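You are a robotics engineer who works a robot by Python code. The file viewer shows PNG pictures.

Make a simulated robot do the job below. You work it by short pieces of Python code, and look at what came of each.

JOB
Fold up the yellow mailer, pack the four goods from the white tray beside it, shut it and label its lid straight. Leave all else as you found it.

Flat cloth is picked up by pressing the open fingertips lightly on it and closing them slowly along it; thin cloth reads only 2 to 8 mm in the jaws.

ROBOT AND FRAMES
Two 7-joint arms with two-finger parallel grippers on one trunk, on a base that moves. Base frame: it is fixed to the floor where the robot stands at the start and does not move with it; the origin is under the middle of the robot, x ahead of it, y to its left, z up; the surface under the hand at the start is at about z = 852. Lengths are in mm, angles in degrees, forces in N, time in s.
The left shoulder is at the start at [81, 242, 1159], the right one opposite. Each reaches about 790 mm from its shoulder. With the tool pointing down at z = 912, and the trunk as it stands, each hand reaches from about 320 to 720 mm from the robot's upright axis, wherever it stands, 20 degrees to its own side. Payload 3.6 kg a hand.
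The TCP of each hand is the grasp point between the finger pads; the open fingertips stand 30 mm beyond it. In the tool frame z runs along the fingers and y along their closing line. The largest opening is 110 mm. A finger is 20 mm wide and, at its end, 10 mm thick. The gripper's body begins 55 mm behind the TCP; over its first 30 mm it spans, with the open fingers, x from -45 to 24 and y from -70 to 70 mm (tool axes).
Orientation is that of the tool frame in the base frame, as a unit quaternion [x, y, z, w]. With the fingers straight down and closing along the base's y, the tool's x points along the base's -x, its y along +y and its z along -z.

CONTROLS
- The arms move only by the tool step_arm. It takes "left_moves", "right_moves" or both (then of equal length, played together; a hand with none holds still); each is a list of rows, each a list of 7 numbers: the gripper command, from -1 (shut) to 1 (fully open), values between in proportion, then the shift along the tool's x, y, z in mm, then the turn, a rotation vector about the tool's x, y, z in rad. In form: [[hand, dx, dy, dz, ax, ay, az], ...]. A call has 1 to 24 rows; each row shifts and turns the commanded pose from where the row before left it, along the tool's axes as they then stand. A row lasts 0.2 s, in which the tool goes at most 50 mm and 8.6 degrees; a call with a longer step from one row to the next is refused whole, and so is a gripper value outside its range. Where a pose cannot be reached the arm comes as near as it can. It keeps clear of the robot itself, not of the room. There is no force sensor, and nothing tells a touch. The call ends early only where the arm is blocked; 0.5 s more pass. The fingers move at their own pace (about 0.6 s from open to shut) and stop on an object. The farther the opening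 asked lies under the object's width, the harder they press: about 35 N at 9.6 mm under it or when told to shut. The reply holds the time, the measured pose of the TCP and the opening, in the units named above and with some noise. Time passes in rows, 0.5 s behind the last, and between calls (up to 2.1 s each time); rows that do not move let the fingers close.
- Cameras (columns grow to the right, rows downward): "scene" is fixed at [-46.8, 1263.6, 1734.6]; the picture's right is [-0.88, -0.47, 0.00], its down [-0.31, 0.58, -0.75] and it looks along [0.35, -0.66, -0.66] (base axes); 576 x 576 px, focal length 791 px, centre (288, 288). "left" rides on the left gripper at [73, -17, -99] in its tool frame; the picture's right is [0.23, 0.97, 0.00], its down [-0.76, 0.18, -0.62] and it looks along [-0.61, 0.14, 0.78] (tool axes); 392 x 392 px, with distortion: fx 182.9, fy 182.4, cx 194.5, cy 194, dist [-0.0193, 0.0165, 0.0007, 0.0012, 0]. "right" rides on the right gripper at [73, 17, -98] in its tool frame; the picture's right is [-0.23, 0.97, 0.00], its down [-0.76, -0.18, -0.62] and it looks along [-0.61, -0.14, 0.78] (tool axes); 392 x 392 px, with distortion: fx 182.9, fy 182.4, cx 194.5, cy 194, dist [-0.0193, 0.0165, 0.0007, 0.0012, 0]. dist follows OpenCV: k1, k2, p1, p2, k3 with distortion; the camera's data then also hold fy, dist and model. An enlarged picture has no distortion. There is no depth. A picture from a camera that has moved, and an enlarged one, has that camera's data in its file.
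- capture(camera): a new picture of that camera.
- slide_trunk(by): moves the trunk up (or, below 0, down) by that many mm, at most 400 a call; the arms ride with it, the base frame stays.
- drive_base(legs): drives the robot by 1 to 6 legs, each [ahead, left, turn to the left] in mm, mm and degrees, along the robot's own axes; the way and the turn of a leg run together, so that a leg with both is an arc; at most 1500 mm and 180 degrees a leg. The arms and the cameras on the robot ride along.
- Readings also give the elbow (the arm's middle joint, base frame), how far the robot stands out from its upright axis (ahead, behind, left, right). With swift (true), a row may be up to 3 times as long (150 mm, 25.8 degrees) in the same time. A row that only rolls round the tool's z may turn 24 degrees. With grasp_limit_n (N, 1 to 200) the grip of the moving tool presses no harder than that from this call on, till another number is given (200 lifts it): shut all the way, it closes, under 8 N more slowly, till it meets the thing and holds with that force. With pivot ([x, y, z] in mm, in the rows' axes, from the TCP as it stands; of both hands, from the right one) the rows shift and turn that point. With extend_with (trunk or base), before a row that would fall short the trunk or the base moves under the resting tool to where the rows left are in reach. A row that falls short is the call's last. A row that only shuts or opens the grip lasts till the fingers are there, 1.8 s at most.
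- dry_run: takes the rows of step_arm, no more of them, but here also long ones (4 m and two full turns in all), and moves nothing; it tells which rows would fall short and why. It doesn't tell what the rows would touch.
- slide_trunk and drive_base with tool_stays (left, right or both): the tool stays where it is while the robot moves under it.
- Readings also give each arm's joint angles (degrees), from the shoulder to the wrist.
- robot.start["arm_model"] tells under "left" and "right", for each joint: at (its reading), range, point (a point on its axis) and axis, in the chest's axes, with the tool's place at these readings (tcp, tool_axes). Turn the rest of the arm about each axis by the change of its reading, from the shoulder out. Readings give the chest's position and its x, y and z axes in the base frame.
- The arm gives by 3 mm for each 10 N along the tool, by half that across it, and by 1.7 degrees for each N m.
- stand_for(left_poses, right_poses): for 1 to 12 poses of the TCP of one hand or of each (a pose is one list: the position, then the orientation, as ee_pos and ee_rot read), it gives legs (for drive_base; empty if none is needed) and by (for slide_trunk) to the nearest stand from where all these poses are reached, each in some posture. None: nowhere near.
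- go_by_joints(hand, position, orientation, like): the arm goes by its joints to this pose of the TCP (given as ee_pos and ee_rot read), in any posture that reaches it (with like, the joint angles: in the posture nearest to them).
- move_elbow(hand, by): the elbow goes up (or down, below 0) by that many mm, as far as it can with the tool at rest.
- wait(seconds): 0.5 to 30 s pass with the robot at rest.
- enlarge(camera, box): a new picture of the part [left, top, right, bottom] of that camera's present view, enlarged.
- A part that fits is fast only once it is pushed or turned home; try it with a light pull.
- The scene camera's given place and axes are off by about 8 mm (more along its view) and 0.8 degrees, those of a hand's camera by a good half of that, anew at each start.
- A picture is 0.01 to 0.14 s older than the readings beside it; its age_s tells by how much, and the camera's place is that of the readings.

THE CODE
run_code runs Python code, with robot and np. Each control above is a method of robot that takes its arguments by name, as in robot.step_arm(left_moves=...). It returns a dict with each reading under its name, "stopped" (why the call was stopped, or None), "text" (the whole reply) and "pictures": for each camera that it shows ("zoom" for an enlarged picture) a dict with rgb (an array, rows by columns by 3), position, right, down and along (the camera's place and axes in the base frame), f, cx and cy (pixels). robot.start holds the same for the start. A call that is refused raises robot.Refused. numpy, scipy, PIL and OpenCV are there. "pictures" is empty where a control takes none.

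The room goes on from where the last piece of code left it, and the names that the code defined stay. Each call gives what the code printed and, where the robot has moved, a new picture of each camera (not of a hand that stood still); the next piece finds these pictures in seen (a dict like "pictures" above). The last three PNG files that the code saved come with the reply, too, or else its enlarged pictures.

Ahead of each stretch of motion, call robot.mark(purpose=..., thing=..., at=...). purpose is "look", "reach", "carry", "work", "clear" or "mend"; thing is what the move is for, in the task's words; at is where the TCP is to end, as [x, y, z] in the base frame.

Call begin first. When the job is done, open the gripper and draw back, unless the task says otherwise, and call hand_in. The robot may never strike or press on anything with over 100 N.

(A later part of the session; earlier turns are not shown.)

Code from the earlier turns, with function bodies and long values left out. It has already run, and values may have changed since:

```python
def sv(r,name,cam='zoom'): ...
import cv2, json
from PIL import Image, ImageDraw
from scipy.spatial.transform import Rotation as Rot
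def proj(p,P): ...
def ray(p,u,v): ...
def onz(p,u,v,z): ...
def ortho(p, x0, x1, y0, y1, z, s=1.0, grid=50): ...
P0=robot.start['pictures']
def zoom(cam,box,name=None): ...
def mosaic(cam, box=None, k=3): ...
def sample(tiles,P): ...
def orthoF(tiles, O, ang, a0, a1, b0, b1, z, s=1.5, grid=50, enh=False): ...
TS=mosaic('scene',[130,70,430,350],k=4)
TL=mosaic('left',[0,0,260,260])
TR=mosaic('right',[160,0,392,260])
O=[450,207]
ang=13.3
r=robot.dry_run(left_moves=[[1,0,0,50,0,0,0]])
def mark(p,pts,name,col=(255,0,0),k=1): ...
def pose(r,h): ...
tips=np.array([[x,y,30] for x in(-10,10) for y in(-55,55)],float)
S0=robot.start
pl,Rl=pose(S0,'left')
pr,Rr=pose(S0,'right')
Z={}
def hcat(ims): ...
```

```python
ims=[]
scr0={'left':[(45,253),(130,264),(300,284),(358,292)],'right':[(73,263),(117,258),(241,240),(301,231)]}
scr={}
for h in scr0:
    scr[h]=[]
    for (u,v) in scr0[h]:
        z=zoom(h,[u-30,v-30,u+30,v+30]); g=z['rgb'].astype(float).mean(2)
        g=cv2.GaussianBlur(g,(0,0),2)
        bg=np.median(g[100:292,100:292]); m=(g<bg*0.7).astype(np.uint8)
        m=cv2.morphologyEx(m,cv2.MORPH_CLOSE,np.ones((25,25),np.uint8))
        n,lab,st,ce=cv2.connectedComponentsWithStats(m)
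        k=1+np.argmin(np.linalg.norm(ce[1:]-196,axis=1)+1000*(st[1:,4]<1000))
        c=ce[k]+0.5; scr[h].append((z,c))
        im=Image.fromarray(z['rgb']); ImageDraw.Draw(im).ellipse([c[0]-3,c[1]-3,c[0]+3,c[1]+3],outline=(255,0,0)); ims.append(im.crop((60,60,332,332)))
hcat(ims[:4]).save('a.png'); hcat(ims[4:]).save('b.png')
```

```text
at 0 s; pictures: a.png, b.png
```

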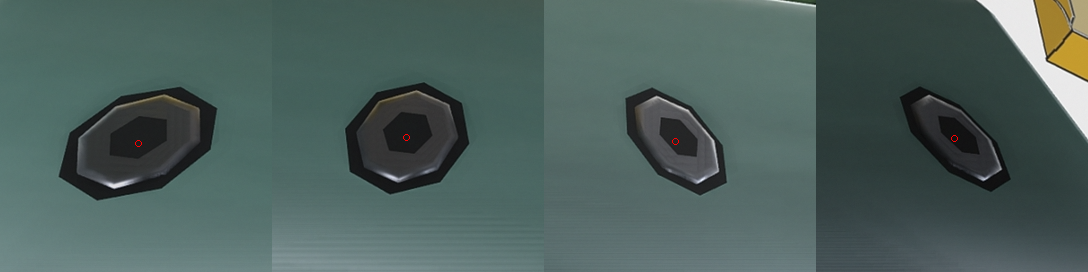

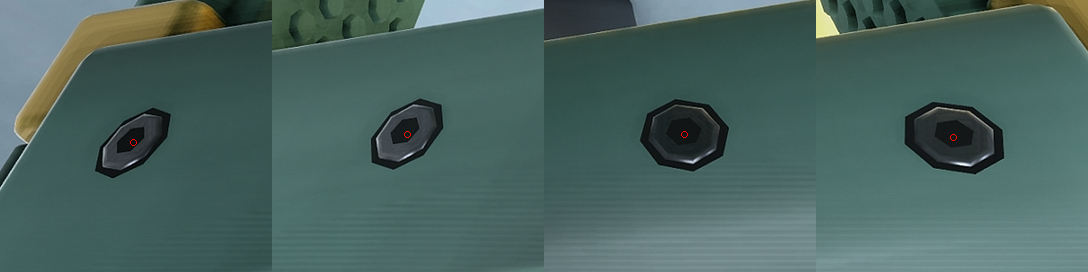

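```python
from scipy.optimize import least_squares
def Rz(a): return Rot.from_euler('z',a,degrees=True).as_matrix()
def camR(p): 
    M=np.stack([p['right'],p['down'],p['along']],1); U,_,V=np.linalg.svd(M); return U@V
def o2dir(cam,u,v):
    b=320-u/2; a=420-v/2
    P=np.array([450,207,855.])+Rz(13.3)@np.array([a,b,0]); d=camR(P0[cam]).T@(P-P0[cam]['position']); return d/np.linalg.norm(d)
def z2dir(z,u,v):
    d=np.array([(u-z['cx'])/z['f'],(v-z['cy'])/z['f'],1]); return d/np.linalg.norm(d)
# feature: (name, sa, sb)
obsB={'scene':[('slotin',-1,1,409.5,889),('slotout',-1,1,409.5,953),('slotout',1,1,411,724),('slotin',-1,-1,867,886),('slotout',-1,-1,867,950),
 ('inner',1,1,75,696),('inner',-1,1,73,985),('outer',1,1,239,682),('outer',-1,1,237,998),('ear1',1,1,256,573),('ear2',1,1,308,545),('fear1',-1,1,253,1108),('fear2',-1,1,303,1133),
 ('ear1',1,-1,1025,564),('ear2',1,-1,974,539),('fear1',-1,-1,1020,1102),('fear2',-1,-1,968,1128),('flap',1,-1,887,61)],
 'left':[('slotin',-1,1,400.5,899),('slotout',-1,1,401,964),('slotout',1,1,398,732),('inner',1,1,61,708),('inner',-1,1,65,998),('outer',1,1,226,690),('outer',-1,1,230,1010),('ear1',1,1,241,579),('ear2',1,1,292,552),('fear1',-1,1,247,1121),('fear2',-1,1,300,1146)],
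 'right':[('slotout',1,1,419,740),('slotin',1,1,420,801),('slotin',-1,1,422,898),('slotout',-1,1,423,959),('slotin',-1,-1,857.5,889),('slotout',-1,-1,858.5,951),('inner',1,-1,1175,697),('inner',-1,-1,1179,973),('outer',1,-1,1017,686),('outer',-1,-1,1022,991),('ear1',1,-1,999,581),('ear2',1,-1,949,557),('fear1',-1,-1,1008,1095),('fear2',-1,-1,961,1120),('flap',1,1,395,114)]}
feat0={'slotin':(25,114),'slotout':(57,114),'inner':(72,282),'outer':(78,200),'ear1':(134,191),'ear2':(147,165),'fear1':(134,191),'fear2':(147,165),'flap':(388,123)}
fn=list(feat0)
obsT=[('left','left',(10,-55),Z['l1'],228,116),('left','left',(-10,-55),Z['l1'],229,260),('left','left',(10,55),Z['l2'],184,90),('left','left',(-10,55),Z['l2'],116,206),
('right','right',(10,-55),Z['r1'],201,91),('right','right',(-10,-55),Z['r1'],257,193),('right','right',(10,55),Z['r2'],138,104),('right','right',(-10,55),Z['r2'],141,238),
('scene','left',(-10,-55),Z['sL'],411,169),('scene','left',(10,-55),Z['sL'],496,194),('scene','right',(-10,-55),Z['sR'],366,323),('scene','right',(10,-55),Z['sR'],451,344)]
HP={'left':(pl,Rl),'right':(pr,Rr)}
cams=['scene','left','right']
def unpack(x):
    C={}
    for i,c in enumerate(cams):
        C[c]=(P0[c]['position']+x[6*i:6*i+3], Rot.from_rotvec(np.radians(x[6*i+3:6*i+6])).as_matrix()@camR(P0[c]))
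    return C,x[18:22],{n:x[22+2*i:24+2*i] for i,n in enumerate(fn)},x[40:44],x[44:47]
def res(x):
    C,bp,F,s,tp=unpack(x); r=[]
    def add(c,P,d,sig):
        v=C[c][1].T@(P-C[c][0]); r.extend((v-d*np.linalg.norm(v))/sig)
    for c in cams:
        for n,sa,sb,u,v in obsB[c]:
            add(c,bp[:3]+Rz(bp[3])@np.array([sa*F[n][0],sb*F[n][1],0]),o2dir(c,u,v),0.5)
    for c,h,(tx,ty),z,u,v in obsT:
        add(c,HP[h][0]+HP[h][1]@np.array([tx/10*tp[0],np.sign(ty)*tp[1],tp[2]]),z2dir(z,u,v),0.3 if c!='scene' else 0.8)
    sp=lambda y:np.array([s[0],y,s[1]])
    for h in('left','right'):
        for (z,c),y in zip(scr[h],(-s[2],-s[3],s[3],s[2])): add(h,HP[h][0]+HP[h][1]@sp(y),z2dir(z,*c),0.25)
    for h,z,u,v,y in (('left',Z['sL'],346,102,s[2]),('left',Z['sL'],396,44,s[3]),('right',Z['sR'],404,127,s[2]),('right',Z['sR'],440,87,s[3])):
        add('scene',HP[h][0]+HP[h][1]@sp(y),z2dir(z,u,v),0.8)
    for i,c in enumerate(cams):
        k=1 if c=='scene' else 0.55
        r.extend(x[6*i:6*i+3]/(7*k)); r.extend(x[6*i+3:6*i+6]/(0.6*k))
    r.append((bp[2]-855)/4); r.extend((tp-[10,55,30])/[0.5,0.3,0.5])
    return np.array(r)
x0=np.r_[np.zeros(18),450,207,855,13.3,np.ravel([feat0[n] for n in fn]),25,-65,40,20,10,55,30]
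sol=least_squares(res,x0,loss='soft_l1'); x=sol.x
np.set_printoptions(precision=2,suppress=True,linewidth=160)
print(x[:18].reshape(3,6)); C,bp,F,s,tp=unpack(x); print(bp,F,s,tp); print(np.sqrt(np.mean(sol.fun**2)),np.abs(sol.fun).max())
print(np.sqrt(np.diag(np.linalg.inv(sol.jac.T@sol.jac)))[:22])
```

```text
[[  5.61 -17.35  -4.5    0.29   0.65   0.29]
 [  4.62  -1.83  -7.73  -0.14   0.3   -0.19]
 [ -8.46   2.2    5.53   0.21  -0.06  -0.35]]
[444.49 214.27 853.35  13.94] {'slotin': array([ 24.81, 111.58]), 'slotout': array([ 56.34, 111.55]), 'inner': array([ 70.72, 275.71]), 'outer': array([ 77.84, 195.26]), 'ear1': array([131.66, 187.05]), 'ear2': array([144.5 , 161.94]), 'fear1': array([131.81, 187.33]), 'fear2': array([144.33, 162.38]), 'flap': array([378.03, 118.62])} [ 23.1  -63.3   45.49  24.96] [ 9.8  55.24 29.95]
0.5320351900705625 3.512687791216441
[2.23 1.63 2.78 0.09 0.08 0.07 0.46 0.3  0.78 0.1  0.12 0.09 0.46 0.31 0.83 0.09 0.08 0.07 0.64 0.34 1.06 0.06]
at 0 s; pictures: none, as the robot has not moved
```

```python
AM=robot.start['arm_model']
def rv(ax,a):
    x,y,z=ax; c,s=np.cos(a),np.sin(a); C_=1-c
    return np.array([[c+x*x*C_,x*y*C_-z*s,x*z*C_+y*s],[y*x*C_+z*s,c+y*y*C_,y*z*C_-x*s],[z*x*C_-y*s,z*y*C_+x*s,c+z*z*C_]])
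AMN={h:dict(at=np.array(AM[h]['at']),pt=np.array(AM[h]['point']),ax=np.array(AM[h]['axis'])/np.linalg.norm(AM[h]['axis'],axis=1)[:,None],tcp=np.array(AM[h]['tcp']),R=Rot.from_matrix(np.array(AM[h]['tool_axes']).T).as_matrix(),rg=np.array(AM[h]['range'])) for h in AM}
def fk(h,q,chest):
    m=AMN[h]; R=chest[1].copy(); t=chest[0].copy(); pts=[]; axs=[]
    for i in range(7):
        pts.append(R@m['pt'][i]+t); axs.append(R@m['ax'][i])
        Ri=rv(m['ax'][i],np.radians(q[i]-m['at'][i])); t=t+R@(m['pt'][i]-Ri@m['pt'][i]); R=R@Ri
    return R@m['tcp']+t,R@m['R'],np.array(pts),np.array(axs)
def ik(h,p,R,q0,chest,it=60):
    q=np.array(q0,float); rg=AMN[h]['rg']
    for k in range(it):
        p1,R1,pts,axs=fk(h,q,chest)
        e=np.r_[(p-p1)/200,Rot.from_matrix(R@R1.T).as_rotvec()]
        if np.linalg.norm(e)<1e-3: break
        J=np.vstack([np.cross(axs,p1-pts).T/200,axs.T])
        w=np.ones(7)
        for _ in range(2):
            dq=w*((J*w).T@np.linalg.solve((J*w)@(J*w).T+1e-3*np.eye(6),e))
            bad=((q<=rg[:,0]+2.01)&(dq<0))|((q>=rg[:,1]-2.01)&(dq>0))
            if not bad.any(): break
            w[bad]=0
        dq*=min(1,0.4/np.abs(dq).max()); q=np.clip(q+np.degrees(dq),rg[:,0]+2,rg[:,1]-2)
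    return q,np.linalg.norm(e)*200,pts
def chest_of(r): return np.array(r['chest position'],float),Rot.from_matrix(np.array(r['chest axes']).T).as_matrix()
BOX=dict(o=np.array([444.5,214.3,853.4]),ang=13.94)
def B(a,b,z): return BOX['o']+Rz(BOX['ang'])@np.array([a,b,z],float)
def toB(P): return (np.array(P)-BOX['o'])@Rz(BOX['ang'])
RD=np.diag([-1.,1,-1])
def ori(yaw=0,la=0,lb=0,ang=None):
    # box-frame orientation: yaw about own axis (ccw from above); hand leans toward +a by la, toward +b by lb (deg)
    v=np.array([-lb,la,0.]); 
    return Rz(BOX['ang'] if ang is None else ang)@Rot.from_rotvec(np.radians(v)).as_matrix()@Rz(yaw)@RD
def tip2tcp(P,R,t=(0,0,30)): return P-R@np.array(t,float)
ch=chest_of(S0)
for h in AM:
    p_,R_,pts,_=fk(h,S0[h+'_joint angles'],ch); print(h,p_,pts)
def T(a,b,z,**k): R=ori(**k); return tip2tcp(B(a,b,z),R),R
tests={'left':{'front':T(-150,80,-12,la=-25),'front2':T(-50,80,50,la=-25),'hold':T(-10,70,0,la=-25,lb=10),'side':T(0,285,0),'sidein':T(0,60,80),'bear':T(100,170,35,lb=40),'fear':T(-95,170,35),'top':T(80,150,270,lb=80),'cherry':T(-110,150,50,lb=50,la=-25)},
'right':{'hold':T(20,-20,0,lb=-20,yaw=90),'hold2':T(20,-20,0,lb=-20),'bear':T(110,-190,0),'bear2':T(120,-115,40,la=15),'bear3':T(110,-150,35,lb=-35,la=35),'side':T(0,-285,0),'fear':T(-95,-170,35),'top':T(80,-150,270,lb=-80),'cherry':T(-110,-150,50,lb=-50,la=-25)}}
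for (dx,dy,th,dz) in [(0,0,0,0),(0,150,0,0),(-40,110,14,0),(0,110,14,0),(0,110,14,80),(-80,100,14,0)]:
    c2=(Rz(th)@ch[0]+[dx,dy,dz],Rz(th)@ch[1]); out=[]
    for h in tests:
        for n,(p_,R_) in tests[h].items():
            q,e,pts=ik(h,p_,R_,S0[h+'_joint angles'],c2); out.append(f"{h[0]}.{n}:{e:.0f}/{q[3]:.0f}")
    print((dx,dy,th,dz),' '.join(out))
```

```text
left [ 343.74  442.03 1040.1 ] [[  81.54  173.9  1158.74]
 [  81.54  241.9  1158.73]
 [  71.53  321.57 1206.8 ]
 [  76.63  512.51 1316.66]
 [ 171.    505.89 1296.7 ]
 [ 343.63  441.87 1230.12]
 [ 343.73  441.88 1175.09]]
right [ 348.5    -3.17 1093.59] [[  81.55 -173.5  1158.81]
 [  81.53 -241.5  1158.73]
 [ 157.94 -264.49 1207.92]
 [ 343.93 -290.06 1323.14]
 [ 362.24 -195.15 1320.2 ]
 [ 348.11   -3.28 1283.58]
 [ 348.28   -3.27 1228.64]]
(0, 0, 0, 0) l.front:82/142 l.front2:30/142 l.hold:0/139 l.side:0/109 l.sidein:0/120 l.bear:4/81 l.fear:0/140 l.top:30/81 l.cherry:0/135 r.hold:0/56 r.hold2:0/56 r.bear:0/19 r.bear2:73/22 r.bear3:113/27 r.side:0/87 r.fear:0/104 r.top:0/63 r.cherry:0/131
(0, 150, 0, 0) l.front:99/142 l.front2:27/142 l.hold:15/137 l.side:0/127 l.sidein:6/117 l.bear:0/102 l.fear:10/142 l.top:43/116 l.cherry:56/142 r.hold:0/88 r.hold2:0/89 r.bear:0/63 r.bear2:15/7 r.bear3:139/4 r.side:0/97 r.fear:0/123 r.top:0/68 r.cherry:0/134
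(-40, 110, 14, 0) l.front:79/142 l.front2:54/131 l.hold:55/124 l.side:0/102 l.sidein:171/112 l.bear:31/82 l.fear:0/124 l.top:76/98 l.cherry:0/139 r.hold:0/91 r.hold2:0/91 r.bear:0/67 r.bear2:0/12 r.bear3:103/4 r.side:0/101 r.fear:0/125 r.top:0/74 r.cherry:0/138
(0, 110, 14, 0) l.front:90/142 l.front2:140/141 l.hold:45/130 l.side:0/111 l.sidein:163/117 l.bear:15/88 l.fear:0/133 l.top:68/105 l.cherry:12/142 r.hold:0/100 r.hold2:0/100 r.bear:0/81 r.bear2:0/51 r.bear3:28/6 r.side:0/111 r.fear:0/133 r.top:0/88 r.cherry:9/142
(0, 110, 14, 80) l.front:117/142 l.front2:73/136 l.hold:86/127 l.side:0/105 l.sidein:80/118 l.bear:46/91 l.fear:11/129 l.top:79/107 l.cherry:0/134 r.hold:0/93 r.hold2:0/93 r.bear:0/74 r.bear2:0/43 r.bear3:44/9 r.side:0/105 r.fear:0/128 r.top:0/86 r.cherry:0/134
(-80, 100, 14, 0) l.front:73/139 l.front2:57/124 l.hold:63/118 l.side:0/91 l.sidein:90/102 l.bear:52/79 l.fear:0/115 l.top:87/90 l.cherry:0/132 r.hold:0/78 r.hold2:0/78 r.bear:0/48 r.bear2:43/30 r.bear3:195/4 r.side:0/90 r.fear:0/116 r.top:0/58 r.cherry:0/130
at 0 s; pictures: none, as the robot has not moved
```

```python
rng=np.random.default_rng(0)
def ikm(h,p,R,q0,chest,n=12):
    best=None
    for i in range(n):
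        qs=np.array(q0) if i==0 else np.clip(np.array(q0)+rng.normal(0,50,7),AMN[h]['rg'][:,0]+3,AMN[h]['rg'][:,1]-3)
        q,e,pts=ik(h,p,R,qs,chest,40)
        if best is None or e<best[1]: best=(q,e,pts)
        if e<1: break
    return best
for (dx,dy,th,dz) in [(0,0,0,0),(0,150,0,0),(-40,110,14,0),(-80,100,14,0)]:
    c2=(Rz(th)@ch[0]+[dx,dy,dz],Rz(th)@ch[1]); out=[]
    for h in tests:
        for n,(p_,R_) in tests[h].items():
            q,e,pts=ikm(h,p_,R_,S0[h+'_joint angles'],c2); out.append(f"{h[0]}.{n}:{e:.0f}/{q[3]:.0f}")
    print((dx,dy,th,dz),' '.join(out))
def pq(p,R): return [float(v) for v in p]+[float(v) for v in Rot.from_matrix(R).as_quat()]
for h in tests:
    for n,(p_,R_) in tests[h].items():
        r=robot.stand_for(**{h+'_poses':[pq(p_,R_)]}); print(h,n,r['text'])
r=robot.stand_for(left_poses=[pq(*v) for v in tests['left'].values()],right_poses=[pq(*v) for v in tests['right'].values()]); print(r['text'])
```

```text
(0, 0, 0, 0) l.front:82/142 l.front2:30/142 l.hold:0/139 l.side:0/109 l.sidein:0/120 l.bear:0/80 l.fear:0/140 l.top:0/81 l.cherry:0/135 r.hold:0/56 r.hold2:0/56 r.bear:0/19 r.bear2:67/30 r.bear3:95/33 r.side:0/87 r.fear:0/104 r.top:0/63 r.cherry:0/131
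(0, 150, 0, 0) l.front:43/142 l.front2:0/142 l.hold:0/136 l.side:0/127 l.sidein:0/116 l.bear:0/102 l.fear:10/142 l.top:0/107 l.cherry:50/142 r.hold:0/88 r.hold2:0/89 r.bear:0/63 r.bear2:9/4 r.bear3:59/4 r.side:0/97 r.fear:0/123 r.top:0/68 r.cherry:0/134
(-40, 110, 14, 0) l.front:79/142 l.front2:0/125 l.hold:0/117 l.side:0/102 l.sidein:0/92 l.bear:0/69 l.fear:0/124 l.top:0/77 l.cherry:0/139 r.hold:0/91 r.hold2:0/91 r.bear:0/67 r.bear2:0/12 r.bear3:50/11 r.side:0/101 r.fear:0/125 r.top:0/74 r.cherry:0/138
(-80, 100, 14, 0) l.front:0/131 l.front2:0/117 l.hold:0/108 l.side:0/91 l.sidein:0/80 l.bear:0/51 l.fear:0/115 l.top:0/61 l.cherry:0/132 r.hold:0/78 r.hold2:0/78 r.bear:0/48 r.bear2:41/30 r.bear3:113/31 r.side:0/90 r.fear:0/116 r.top:0/58 r.cherry:0/130
left front legs: []
by: 100.0
left front2 legs: []
by: 100.0
left hold legs: []
by: 0.0
left side legs: []
by: 0.0
left sidein legs: []
by: 0.0
left bear legs: []
by: -100.0
left fear legs: []
by: 0.0
left top legs: []
by: -100.0
left cherry legs: []
by: 0.0
right hold legs: [[75.0, 75.0, 0.0]]
by: 0.0
right hold2 legs: [[75.0, 75.0, 0.0]]
by: 0.0
right bear legs: [[75.0, 75.0, 0.0]]
by: -100.0
right bear2 legs: [[75.0, 75.0, 0.0], [0.0, 0.0, 15.0]]
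by: -100.0
right bear3 legs: [[0.0, 75.0, 0.0], [0.0, 0.0, 30.0]]
by: -200.0
right side legs: []
by: 0.0
right fear legs: []
by: 0.0
right top legs: [[75.0, 0.0, 0.0]]
by: 0.0
right cherry legs: []
by: 0.0
legs: None
by: None
at 0 s; pictures: scene
```

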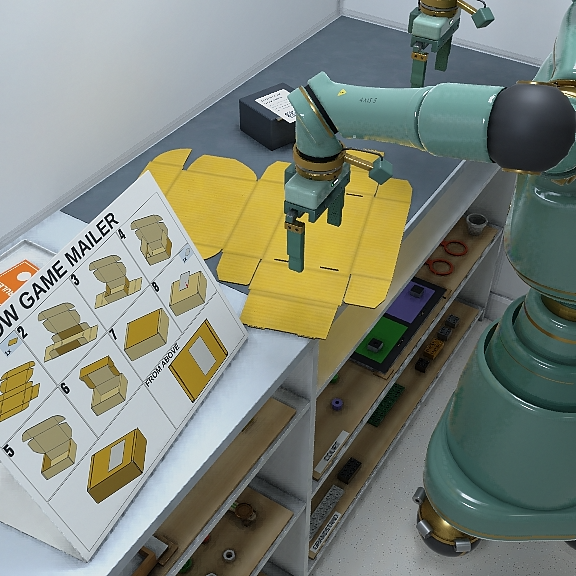

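```python
# corrected cameras
def cal_from(x):
    C=unpack(x)[0]; out={}
    out['scene']=C['scene']
    for h in('left','right'):
        Rn=camR(P0[h]); out[h]=(Rn.T@(C[h][0]-P0[h]['position']),Rn.T@C[h][1])   # correction in the camera's own axes
    return out
CAL=cal_from(x)
def fix(p,cam):
    q=dict(p)
    if cam=='scene': pos,R=CAL['scene']
    else:
        Rn=camR(p); pos=p['position']+Rn@CAL[cam][0]; R=Rn@CAL[cam][1]
    q['position']=pos; q['right'],q['down'],q['along']=R.T; q['cam']=cam; q['raw']=p
    return q
def zf(cam,box,name=None): return fix(zoom(cam,box,name),cam)
def tri(*obs):
    A=np.zeros((3,3)); b=np.zeros(3)
    for p,u,v in obs:
        d=ray(p,u,v); M=np.eye(3)-np.outer(d,d); A+=M; b+=M@p['position']
    P=np.linalg.solve(A,b); return P,[round(float(np.linalg.norm(np.cross(P-p['position'],ray(p,u,v)))),1) for p,u,v in obs]
sc=fix(P0['scene'],'scene'); lc=fix(P0['left'],'left'); rc=fix(P0['right'],'right')
z1=zf('scene',[330,330,576,576],'a.png'); z2=zf('right',[60,0,260,200],'b.png')
print('wheel',onz(sc,440,545,10),onz(sc,415,495,70), onz(sc,424,480,200),'bench foot',onz(sc,310,570,0),onz(sc,485,315,0))
print('right cam',onz(rc,175,35,200),onz(rc,175,35,100),onz(rc,130,32,80),onz(rc,225,13,80))
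print('edge',onz(sc,312,343,851),onz(sc,100,570,851),onz(rc,0,107,851),onz(rc,260,58,851))
print('board',onz(sc,247,338,851),onz(sc,86,562,851),onz(lc,228,168,851))
```

```text
wheel [101.99 194.65  10.  ] [197.34 134.21  70.  ] [175.41 174.38 200.  ] bench foot [347.34 395.98   0.  ] [ 258.52 -634.01    0.  ]
right cam [206.74 -47.93 200.  ] [200.61 -54.44 100.  ] [ 141.86 -253.24   80.  ] [182.18 177.79  80.  ]
edge [325.33 480.27 851.  ] [374.76 934.07 851.  ] [ 267.81 -330.92  851.  ] [302.17 112.47 851.  ]
board [418.4  519.44 851.  ] [395.88 933.97 851.  ] [418.11 515.94 851.  ]
at 0 s; pictures: a.png, b.png
```

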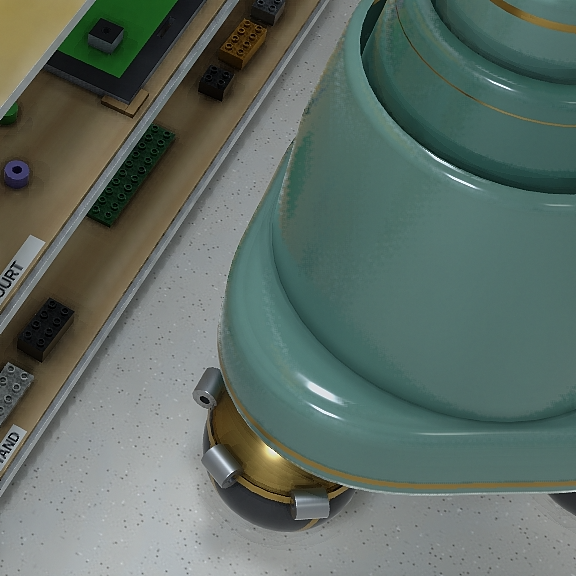

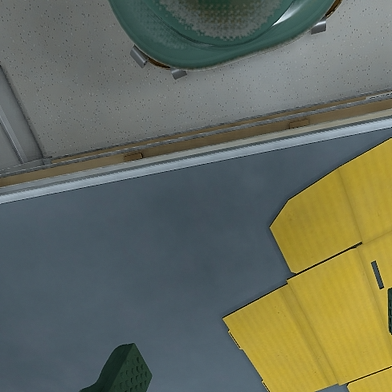

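```python
DATA=[dict(r=S0,TL=TL,TR=TR)]
robot.mark(purpose='reach',thing='yellow mailer',at=[330,186,1092])
r=robot.drive_base(legs=[[5,105,14]]); LAST=r
print(r['text'])
```

```text
clock: 1.6
left_ee_pos: [217.4, 617.6, 1039.1]
left_ee_rot: [-0.123, 0.992, -0.001, 0.0]
left_grip_width: 109.9
left_joint angles: [21.6, 121.6, -18.5, 123.2, 138.5, -83.2, 44.2]
left_elbow: [-61.5, 618.6, 1317.4]
right_ee_pos: [331.6, 188.4, 1094.2]
right_ee_rot: [-0.123, 0.992, -0.001, 0.001]
right_grip_width: 110.0
right_joint angles: [132.6, 14.2, -97.4, 113.3, 148.5, -94.9, 122.7]
right_elbow: [396.8, -94.2, 1323.5]
trunk travel left (down, up): [-275.0, 488.0]
robot x, y, heading: [-7.4, 106.2, 13.8]
stands out: [422.0, 303.0, 588.0, 347.0]
chest position: [51.2, 120.9, 1161.2]
chest axes: [[0.9555, 0.2402, -0.1712], [-0.244, 0.9698, -0.0014], [0.1657, 0.0431, 0.9852]]
at 2 s; pictures: scene, right, left
```

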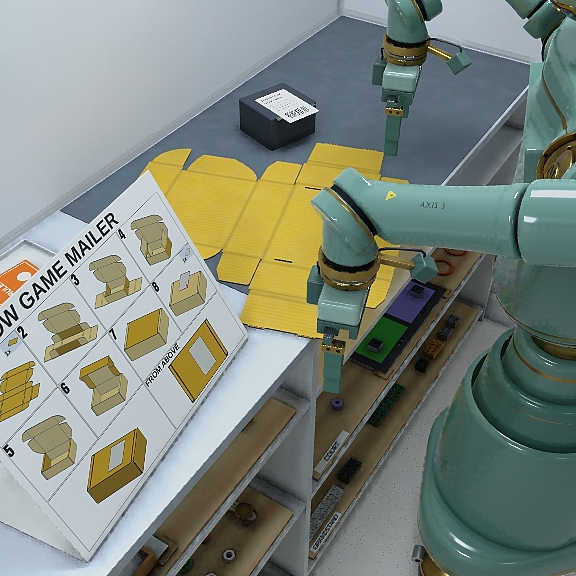

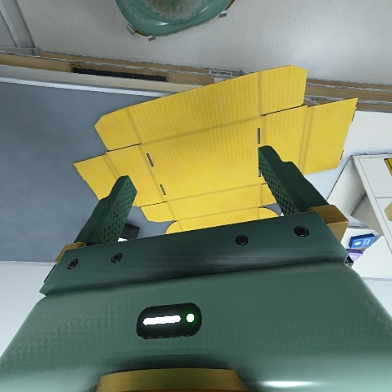

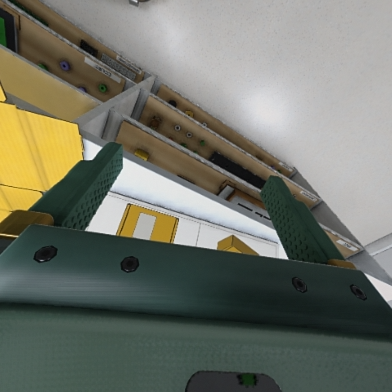

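```python
for h in('left','right'):
    p_,R_=pose(LAST,h); c=seen[h]; print(h,R_.T@(c['position']-p_),R_.T@c['along']*100, fk(h,LAST[h+'_joint angles'],chest_of(LAST))[0],p_)
TR1=[fix(t,'right') for t in mosaic('right',[60,50,392,260])]
TS1=[fix(t,'scene') for t in mosaic('scene',[130,70,430,350],k=4)]
DATA.append(dict(r=LAST,TR=TR1,TS=TS1))
def ob(tiles,a0=-170,a1=230,b0=-310,b1=310,z=0,s=2,**k): return orthoF(tiles,BOX['o'],BOX['ang'],a0,a1,b0,b1,BOX['o'][2]+z,s,**k)
ob(TR1).save('a.png')
ztray0=zf('right',[322,200,392,270]); zlab0=zf('scene',[230,70,326,166])
hcat([Image.fromarray(ztray0['rgb']),Image.fromarray(zlab0['rgb'])]).save('b.png')
ob(TS1).save('c.png')
```

```text
left [ 73.71 -16.39 -98.95] [-60.62  14.11  78.27] [ 216.23  617.35 1038.85] [ 217.4  617.6 1039.1]
right [ 73.44  15.43 -97.46] [-60.72 -14.21  78.17] [ 329.86  187.17 1093.15] [ 331.6  188.4 1094.2]
at 2 s; pictures: a.png, b.png, c.png
```

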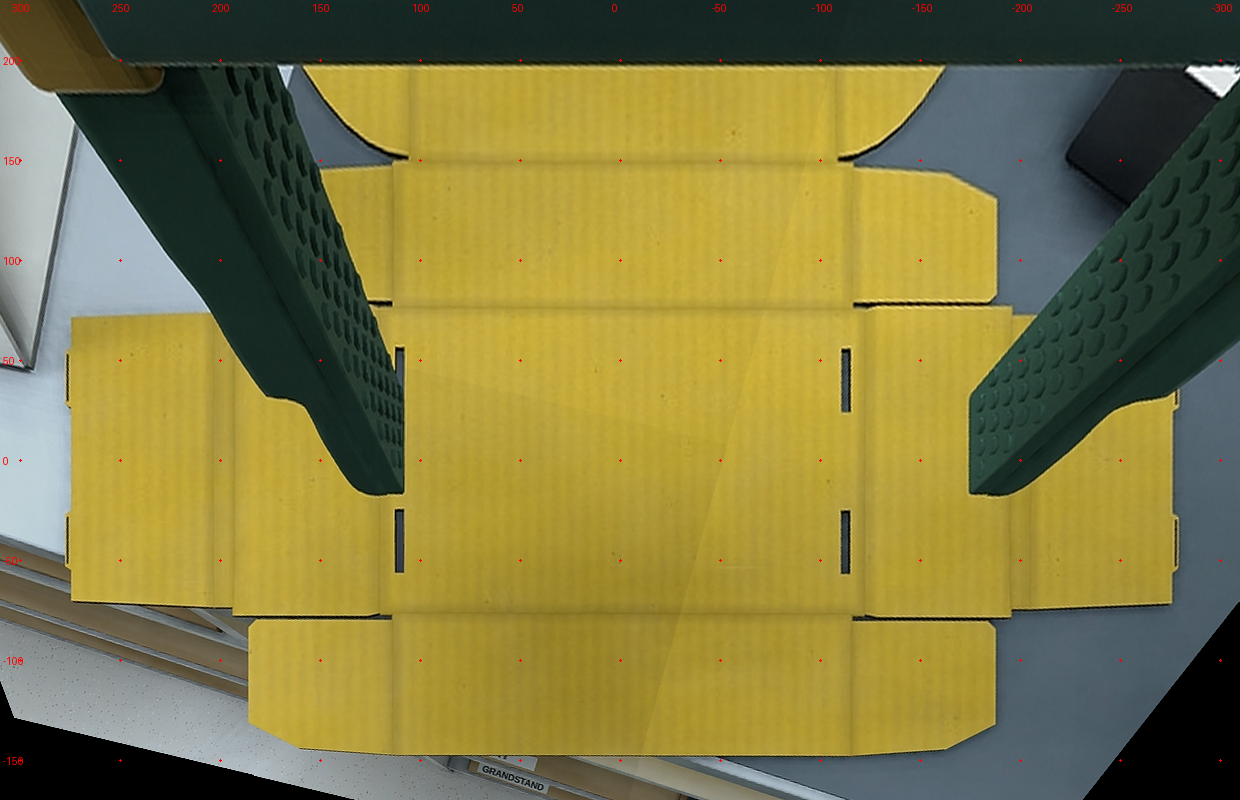

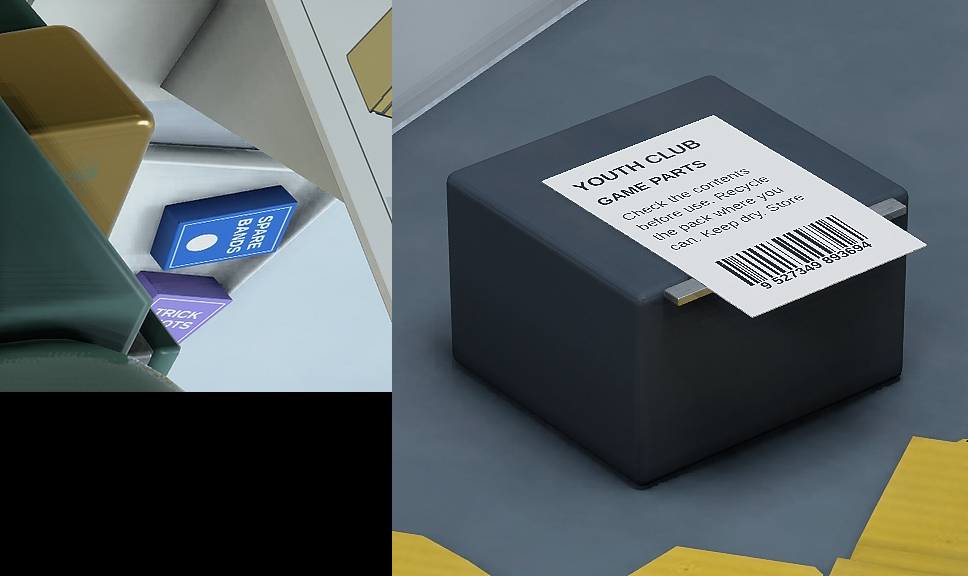

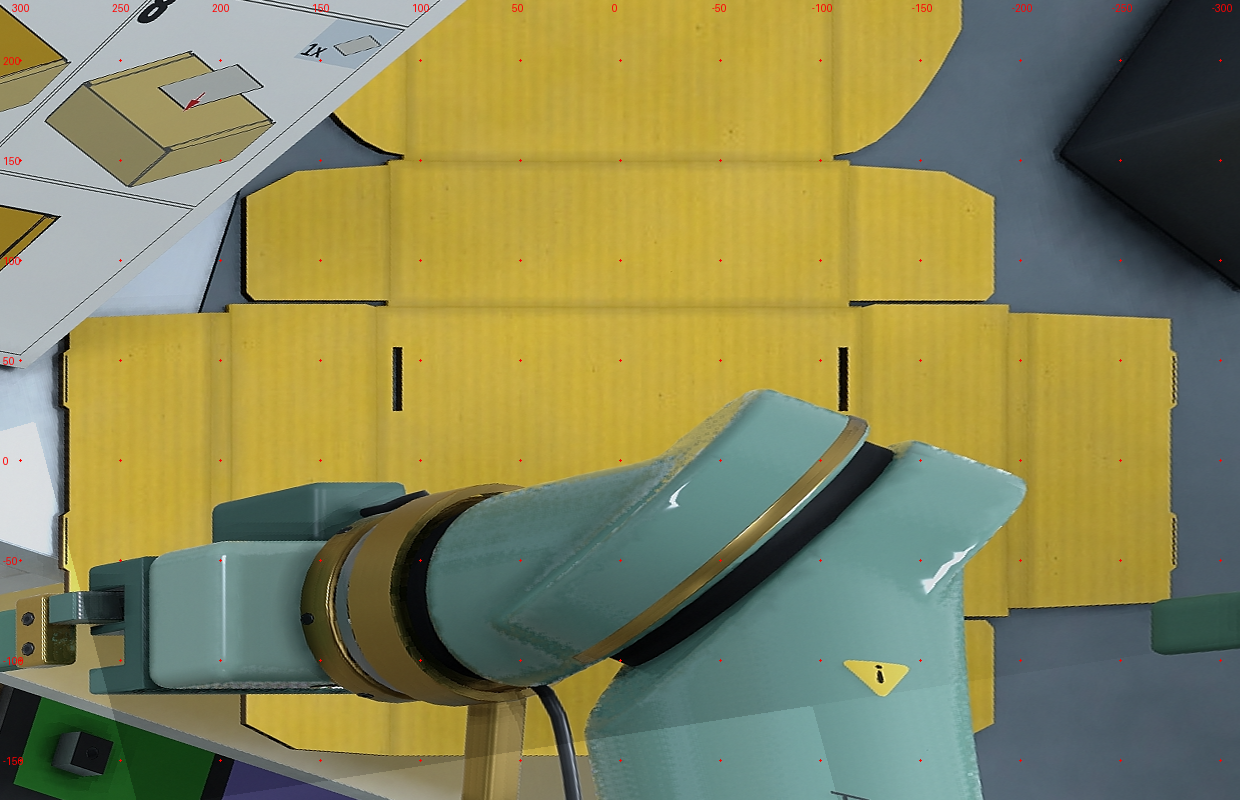

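```python
from scipy.spatial.transform import Slerp
MOUNT={'left':np.array([73.3,-16.8,-98.5]),'right':np.array([73.0,17.0,-98.4])}
def _mR(s):
    al=np.array([-0.6070,0.1412*s,0.7820]); rt=np.array([0.2265*s,0.9740,0]); al/=np.linalg.norm(al); rt-=al*(rt@al); rt/=np.linalg.norm(rt)
    return np.stack([rt,np.cross(al,rt),al],1)
MR={'left':_mR(1),'right':_mR(-1)}
def cam2tcp(p,h):
    R=camR(p)@MR[h].T; return p['position']-R@MOUNT[h],R
def tp_now(h): return cam2tcp(zoom(h,[0,0,392,392]),h)
HP={h:cam2tcp(P0[h],h) for h in('left','right')}
sol=least_squares(res,x,loss='soft_l1'); x=sol.x; C,bp,F,s,tp=unpack(x); print(x[:18].reshape(3,6),bp,np.sqrt(np.mean(sol.fun**2)),F)
CAL=cal_from(x); BOX=dict(o=bp[:3].copy(),ang=float(bp[3]))
CMD={h:[*tp_now(h),110.0] for h in('left','right')}
print(CMD)
LOG=[]
def g2c(w): return float(np.clip(w/55-1,-1,1))
def interp(h,wps,start=None):
    # wps: (pos,R,width or None,mm per row[,deg per row]) -> list of poses
    p,R,w=start or CMD[h]; out=[]
    for wp in wps:
        p1,R1,w1,v=wp[:4]; dv=wp[4] if len(wp)>4 else 8.0
        p1=p if p1 is None else np.array(p1,float); R1=R if R1 is None else R1; w1=w if w1 is None else w1
        d=Rot.from_matrix(R.T@R1).as_rotvec()
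        n=max(1,int(np.ceil(max(np.linalg.norm(p1-p)/v,np.degrees(np.linalg.norm(d))/dv)-1e-6)))
        for i in range(1,n+1): out.append((p+(p1-p)*i/n,R@Rot.from_rotvec(d*i/n).as_matrix(),w+(w1-w)*i/n if len(wp)>5 else w1))
        p,R,w=p1,R1,w1
    return out
def smooth(h,wps,v=42,dv=7.5,start=None,rad=40,n=None,ease=True):
    # flowing path through (pos,R,width) waypoints with rounded corners
    p,R,w=start or CMD[h]; K=[(p,R,w)]
    for a in wps:
        K.append((K[-1][0] if a[0] is None else np.array(a[0],float),K[-1][1] if a[1] is None else a[1],K[-1][2] if a[2] is None else a[2]))
    L=[max(np.linalg.norm(b[0]-a[0])/v,np.degrees(Rot.from_matrix(a[1].T@b[1]).magnitude())/dv,0.05) for a,b in zip(K,K[1:])]
    S=np.r_[0,np.cumsum(L)]; sl=Slerp(S,Rot.from_matrix([k[1] for k in K])); P=np.array([k[0] for k in K])
    N=n or max(1,int(np.ceil(S[-1]+(1.5 if ease else 0))))
    wt=np.ones(N)
    if ease and N>=4: wt[0]=0.6; wt[-2]=0.7; wt[-1]=0.3
    ts=np.cumsum(wt)/wt.sum()*S[-1]; out=[]
    for t in ts:
        t=min(t,S[-1]); hw=min(rad/v,t,S[-1]-t); tt=np.linspace(t-hw,t+hw,9)
        pp=np.array([np.interp(tt,S,P[:,k]).mean() for k in range(3)])
        i=min(np.searchsorted(S,t-1e-9),len(K)-1)
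        out.append((pp,sl([t]).as_matrix()[0],K[i][2]))
    return out
def torows(h,poses,start=None):
    p,R,w=start or CMD[h]; rows=[]
    for p1,R1,w1 in poses:
        rows.append([g2c(w1)]+[float(v) for v in R.T@(p1-p)]+[float(v) for v in Rot.from_matrix(R.T@R1).as_rotvec()]); p,R=p1,R1
    return rows
def pad(h,ps,n,front=False):
    if not ps: return None
    return ([tuple(CMD[h])]*(n-len(ps))+ps) if front else ps+[ps[-1]]*(n-len(ps))
def dry(left=None,right=None):
    n=max(len(left or []),len(right or [])); k={}
    idx=list(range(n)) if n<=24 else sorted(set(np.round(np.linspace(0,n-1,24)).astype(int)))
    for h,ps in(('left',left),('right',right)):
        if ps: ps=pad(h,ps,n); k[h+'_moves']=torows(h,[ps[i] for i in idx])
    t=robot.dry_run(**k)['text']; print('dry',n,t); return t.startswith('every row')
def go(left=None,right=None,quiet=False,**kw):
    global LAST
    n=max(len(left or []),len(right or [])); PS={h:pad(h,ps,n) for h,ps in(('left',left),('right',right)) if ps}
    nc=int(np.ceil(n/24)); cuts=np.round(np.linspace(0,n,nc+1)).astype(int)
    for i,j in zip(cuts,cuts[1:]):
        r=robot.step_arm(**{h+'_moves':torows(h,ps[i:j]) for h,ps in PS.items()},**kw); LAST=r
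        for h,ps in PS.items(): CMD[h]=list(ps[j-1])
        LOG.append((r,{h:tp_now(h) for h in('left','right')}))
        if r['stopped']: print('STOPPED',r['stopped'],r['text']); status(); raise RuntimeError('stopped')
    if not quiet: status()
    return r
def status():
    for h in('left','right'):
        p,R=tp_now(h); e=Rot.from_matrix(R@CMD[h][1].T).as_rotvec()
        print(h,'tip(box)',toB(p+R@[0,0,30]),'err(box)',(p-CMD[h][0])@Rz(BOX['ang']),'rot',np.degrees(e)@Rz(BOX['ang']),'w',LAST[h+'_grip_width'],'q',LAST[h+'_joint angles'])
def mk(purpose,thing,p): robot.mark(purpose=purpose,thing=thing,at=[round(float(v),1) for v in p])
def TP(a,b,z,R,t=(0,0,30)): return tip2tcp(B(a,b,z),R,t)
RL=ori(yaw=-30); RR=ori(la=-15,lb=-20)
pL=smooth('left',[(TP(5,75,70,RL),RL,80),(TP(15,62,12,RL),RL,80)])
pR=smooth('right',[(TP(-160,35,70,RR,(-10,0,18)),RR,0),(TP(-158,35,28,RR,(-10,0,18)),RR,0)])
dry(pL,pR)
arc=[(TP(-76-69.5*np.cos(t),35-60*max(0,t-0.5)/1.4,69.5*np.sin(t),RR,(-10,0,18)),RR,0) for t in np.radians(np.arange(0,115,10))]
dry(pL[-1:],pR[-1:]+arc)
```

```text
[[  2.26 -18.8   -8.17   0.15   0.7    0.55]
 [  3.01  -1.69  -8.77  -0.15   0.19   0.03]
 [ -7.28   3.58   6.86   0.08   0.09  -0.12]] [443.9  215.37 853.85  14.23] 0.48038647083552777 {'slotin': array([ 24.77, 111.57]), 'slotout': array([ 56.18, 111.57]), 'inner': array([ 70.53, 275.42]), 'outer': array([ 77.62, 195.12]), 'ear1': array([131.28, 186.89]), 'ear2': array([144.07, 161.82]), 'fear1': array([131.49, 187.28]), 'fear2': array([143.97, 162.36]), 'flap': array([376.58, 117.7 ])}
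{'left': [array([ 216.81,  617.85, 1039.47]), array([[-0.97, -0.24, -0.  ],
       [-0.24,  0.97, -0.  ],
       [ 0.  , -0.  , -1.  ]]), 110.0], 'right': [array([ 331.62,  186.67, 1093.31]), array([[-0.97, -0.24,  0.  ],
       [-0.24,  0.97, -0.  ],
       [-0.  , -0.  , -1.  ]]), 110.0]}
dry 13 right hand would fall short: row 3, 4, 5, 6, 7 (row 3: the arm would meet the robot's body; short by 10.0 mm and 1.0 degrees; the last pose is in reach with the trunk moved by 100.0 mm; with extend_with the robot looks for a place from which the rows are in reach)
dry 13 right hand would fall short: row 1, 2, 3, 4, 5, 6, 7, 8 (row 1: the arm would meet the robot's body; short by 106.0 mm and 13.0 degrees; another posture of the arm reaches the last pose; with extend_with the robot looks for a place from which the rows are in reach)
at 2 s; pictures: scene, 103_zoom.png, 104_zoom.png
```

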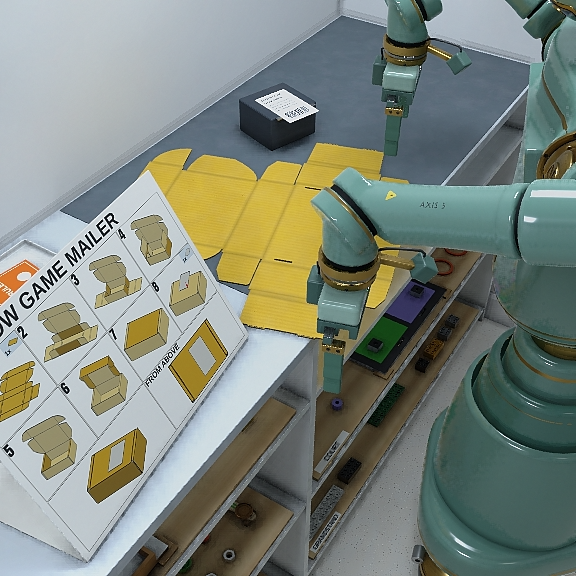

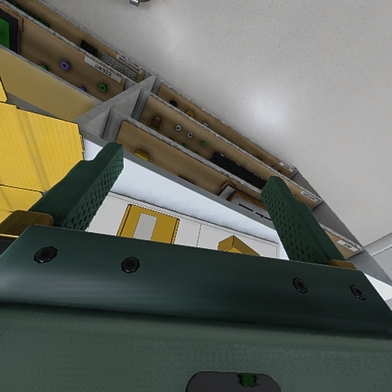

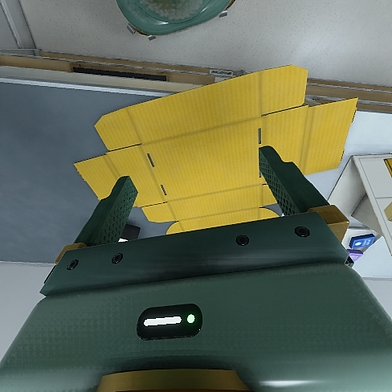

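```python
obs2=[('slotout',1,1,399.5,347),('slotin',-1,1,399.5,509),('slotout',-1,1,399.5,573),('slotout',1,-1,846,349),('slotin',1,-1,846,412),('slotin',-1,-1,845.5,510),('slotout',-1,-1,845.5,574),('inner',1,1,71,318),('inner',-1,1,71,601),('outer',-1,1,233,615),('inner',-1,-1,1172,604),('outer',1,-1,1012,307),('outer',-1,-1,1011,617),('ear1',1,-1,997,199),('ear2',1,-1,947,172),('fear1',-1,1,249,722),('fear2',-1,1,299,748),('fear1',-1,-1,996,724),('fear2',-1,-1,946,749)]
t=TR1[0]; EXTRA=[]
for n,sa,sb,u,v in obs2:
    P=np.array([444.5,214.3,853.4])+Rz(13.94)@np.array([230-v/2,310-u/2,0]); d=camR(t).T@(P-t['position']); EXTRA.append(('right',t['raw'],n,sa,sb,d/np.linalg.norm(d)))
def res2(x):
    r=list(res(x)); C,bp,F,s,tp=unpack(x); cal=cal_from(x)
    for h,raw,n,sa,sb,d in EXTRA:
        Rn=camR(raw); pos=raw['position']+Rn@cal[h][0]; R=Rn@cal[h][1]
        v=R.T@(bp[:3]+Rz(bp[3])@np.array([sa*F[n][0],sb*F[n][1],0])-pos); r.extend((v-d*np.linalg.norm(v))/0.5)
    return np.array(r)
sol=least_squares(res2,x,loss='soft_l1'); x=sol.x; C,bp,F,s,tp=unpack(x); print(x[:18].reshape(3,6),bp,np.sqrt(np.mean(sol.fun**2)),F)
CAL=cal_from(x); BOX=dict(o=bp[:3].copy(),ang=float(bp[3]))
def tp_now(h): return cam2tcp(robot.capture(camera=h)['pictures'][h],h)
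RL=ori(yaw=-30)
pL=smooth('left',[(TP(5,75,70,RL),RL,80),(TP(15,62,12,RL),RL,80)])
for yaw,la,lb in [(0,-8,-20),(0,-5,-10),(90,-12,-20),(90,-15,-10),(45,-10,-20)]:
    RR=ori(yaw=yaw,la=la,lb=lb); print(yaw,la,lb)
    pR=smooth('right',[(TP(-170,35,70,RR),RR,0),(TP(-168,35,20,RR),RR,0)])
    arc=[(TP(-86-69.5*np.cos(t),35-60*max(0,t-0.5)/1.4,69.5*np.sin(t)-12,RR),RR,0) for t in np.radians(np.arange(0,115,15))]
    dry(pL,pR+arc)
```

```text
[[  4.62 -21.64 -12.69   0.08   0.63   0.46]
 [  3.01  -1.32  -9.23  -0.31   0.06  -0.07]
 [ -7.05   3.27   6.46   0.23   0.11  -0.08]] [443.51 215.33 855.02  14.13] 0.5594331903614497 {'slotin': array([ 24.52, 111.32]), 'slotout': array([ 55.99, 111.28]), 'inner': array([ 70.3 , 274.36]), 'outer': array([ 77.2 , 194.26]), 'ear1': array([130.68, 186.23]), 'ear2': array([143.55, 161.24]), 'fear1': array([130.73, 186.55]), 'fear2': array([143.24, 161.78]), 'flap': array([375.56, 118.49])}
0 -8 -20
dry 15 right hand would fall short: row 4, 5, 6, 7 (row 4: the arm would meet the robot's body; short by 36.0 mm and 5.0 degrees; another posture of the arm reaches the last pose; with extend_with the robot looks for a place from which the rows are in reach)
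0 -5 -10
dry 15 right hand would fall short: row 4, 5, 6, 7 (row 4: the arm would meet the robot's body; short by 27.0 mm and 2.0 degrees; another posture of the arm reaches the last pose; with extend_with the robot looks for a place from which the rows are in reach)
90 -12 -20
dry 24 every row is in reach
90 -15 -10
dry 23 right hand would fall short: row 12, 13, 15 (row 12: the arm would meet the robot's body; short by 7.0 mm and 4.0 degrees; another posture of the arm reaches the last pose; with extend_with the robot looks for a place from which the rows are in reach)
45 -10 -20
dry 18 right hand would fall short: row 5, 6, 7, 8, 9, 10, 11 (row 5: the arm would meet the robot's body; short by 9.0 mm and 3.0 degrees; another posture of the arm reaches the last pose; with extend_with the robot looks for a place from which the rows are in reach)
at 2 s; pictures: scene
```

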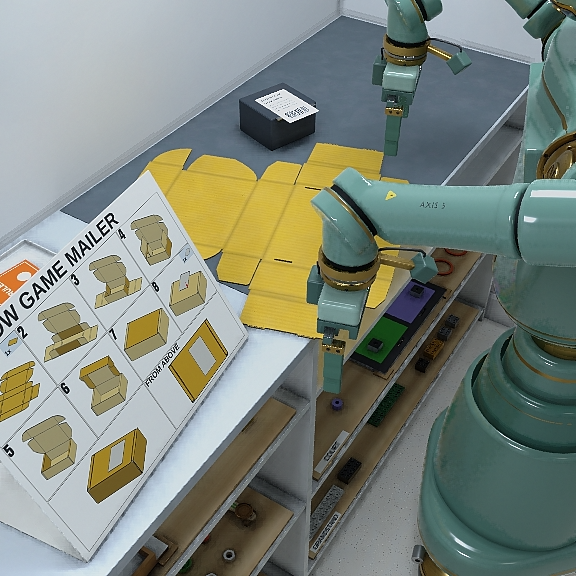

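```python
RR=ori(yaw=90,la=-12,lb=-20)
pR=smooth('right',[(TP(-168,30,70,RR),RR,0),(TP(-167,35,12,RR),RR,0)])
pL=smooth('left',[(TP(5,75,70,RL),RL,80),(TP(15,62,8,RL),RL,80)],n=len(pR))
if dry(pL,pR):
    mk('reach','mailer base and front wall',pR[-1][0]); go(pL,pR)
```

```text
dry 16 every row is in reach
left tip(box) [13.19 61.74  5.76] err(box) [-1.79 -0.35 -2.24] rot [0.17 0.04 0.12] w 79.8 q [77.4, 20.0, -75.4, 95.9, 111.5, -121.9, 83.9]
right tip(box) [-167.68   33.97   14.03] err(box) [-0.64 -1.02  2.04] rot [-0.    0.12 -0.09] w 0.0 q [88.7, 16.0, -102.3, 136.5, 77.8, -92.3, 62.6]
at 8 s; pictures: scene, right, left
```

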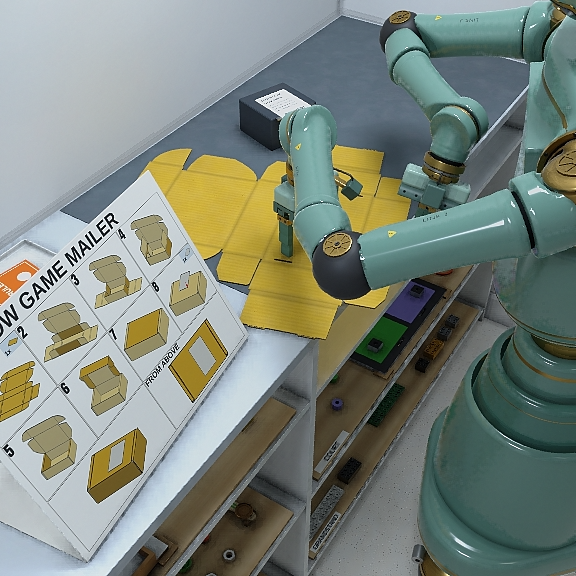

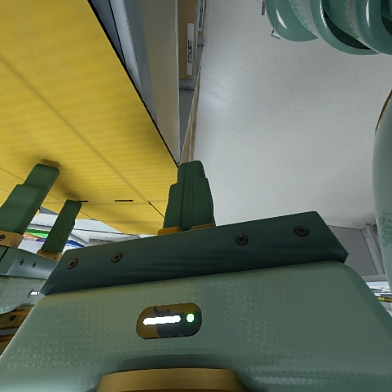

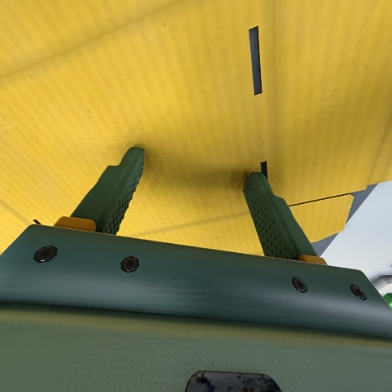

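```python
print(LAST['text'])
for h in('left','right'):
    p_,R_=pose(LAST,h); print(h,'read',p_,'cam',tp_now(h)[0],'fk',fk(h,LAST[h+'_joint angles'],chest_of(LAST))[0],'cmd',CMD[h][0])
def mo(cam,box=None,k=3): return [fix(t,cam) for t in mosaic(cam,box,k)]
TL2=mo('left',[0,0,392,270]); TR2=mo('right',[0,0,260,260])
ob(TL2,-100,130,-120,220,s=3.5,grid=20).save('a.png'); ob(TR2,-180,100,-120,220,s=3.5,grid=20).save('b.png')
```

```text
clock: 7.6
left_ee_pos: [443.4, 278.4, 891.3]
left_ee_rot: [0.136, 0.991, 0.002, 0.0]
left_grip_width: 79.8
left_joint angles: [77.4, 20.0, -75.4, 95.9, 111.5, -121.9, 83.9]
left_elbow: [265.0, 507.4, 1050.9]
right_ee_pos: [268.7, 196.1, 896.9]
right_ee_rot: [0.771, -0.604, -0.074, -0.189]
right_grip_width: 0.0
right_joint angles: [88.7, 16.0, -102.3, 136.5, 77.8, -92.3, 62.6]
right_elbow: [434.9, -95.9, 1090.3]
left joints allow a turn about the tool's z of: [270.0, -100.0]
right joints allow a turn about the tool's z of: [30.0, -220.0]
trunk travel left (down, up): [-275.0, 488.0]
robot x, y, heading: [-7.3, 105.8, 13.8]
stands out: [537.0, 303.0, 388.0, 372.0]
chest position: [50.9, 118.9, 1161.3]
chest axes: [[0.9557, 0.2398, -0.171], [-0.2434, 0.9699, -0.0001], [0.1658, 0.0417, 0.9853]]
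left read [443.4 278.4 891.3] cam [441.28 278.34 890.79] fk [441.78 277.8  890.63] cmd [442.93 279.12 893.02]
right read [268.7 196.1 896.9] cam [269.21 196.   896.61] fk [268.14 196.02 895.97] cmd [269.58 197.15 894.57]
at 8 s; pictures: a.png, b.png
```

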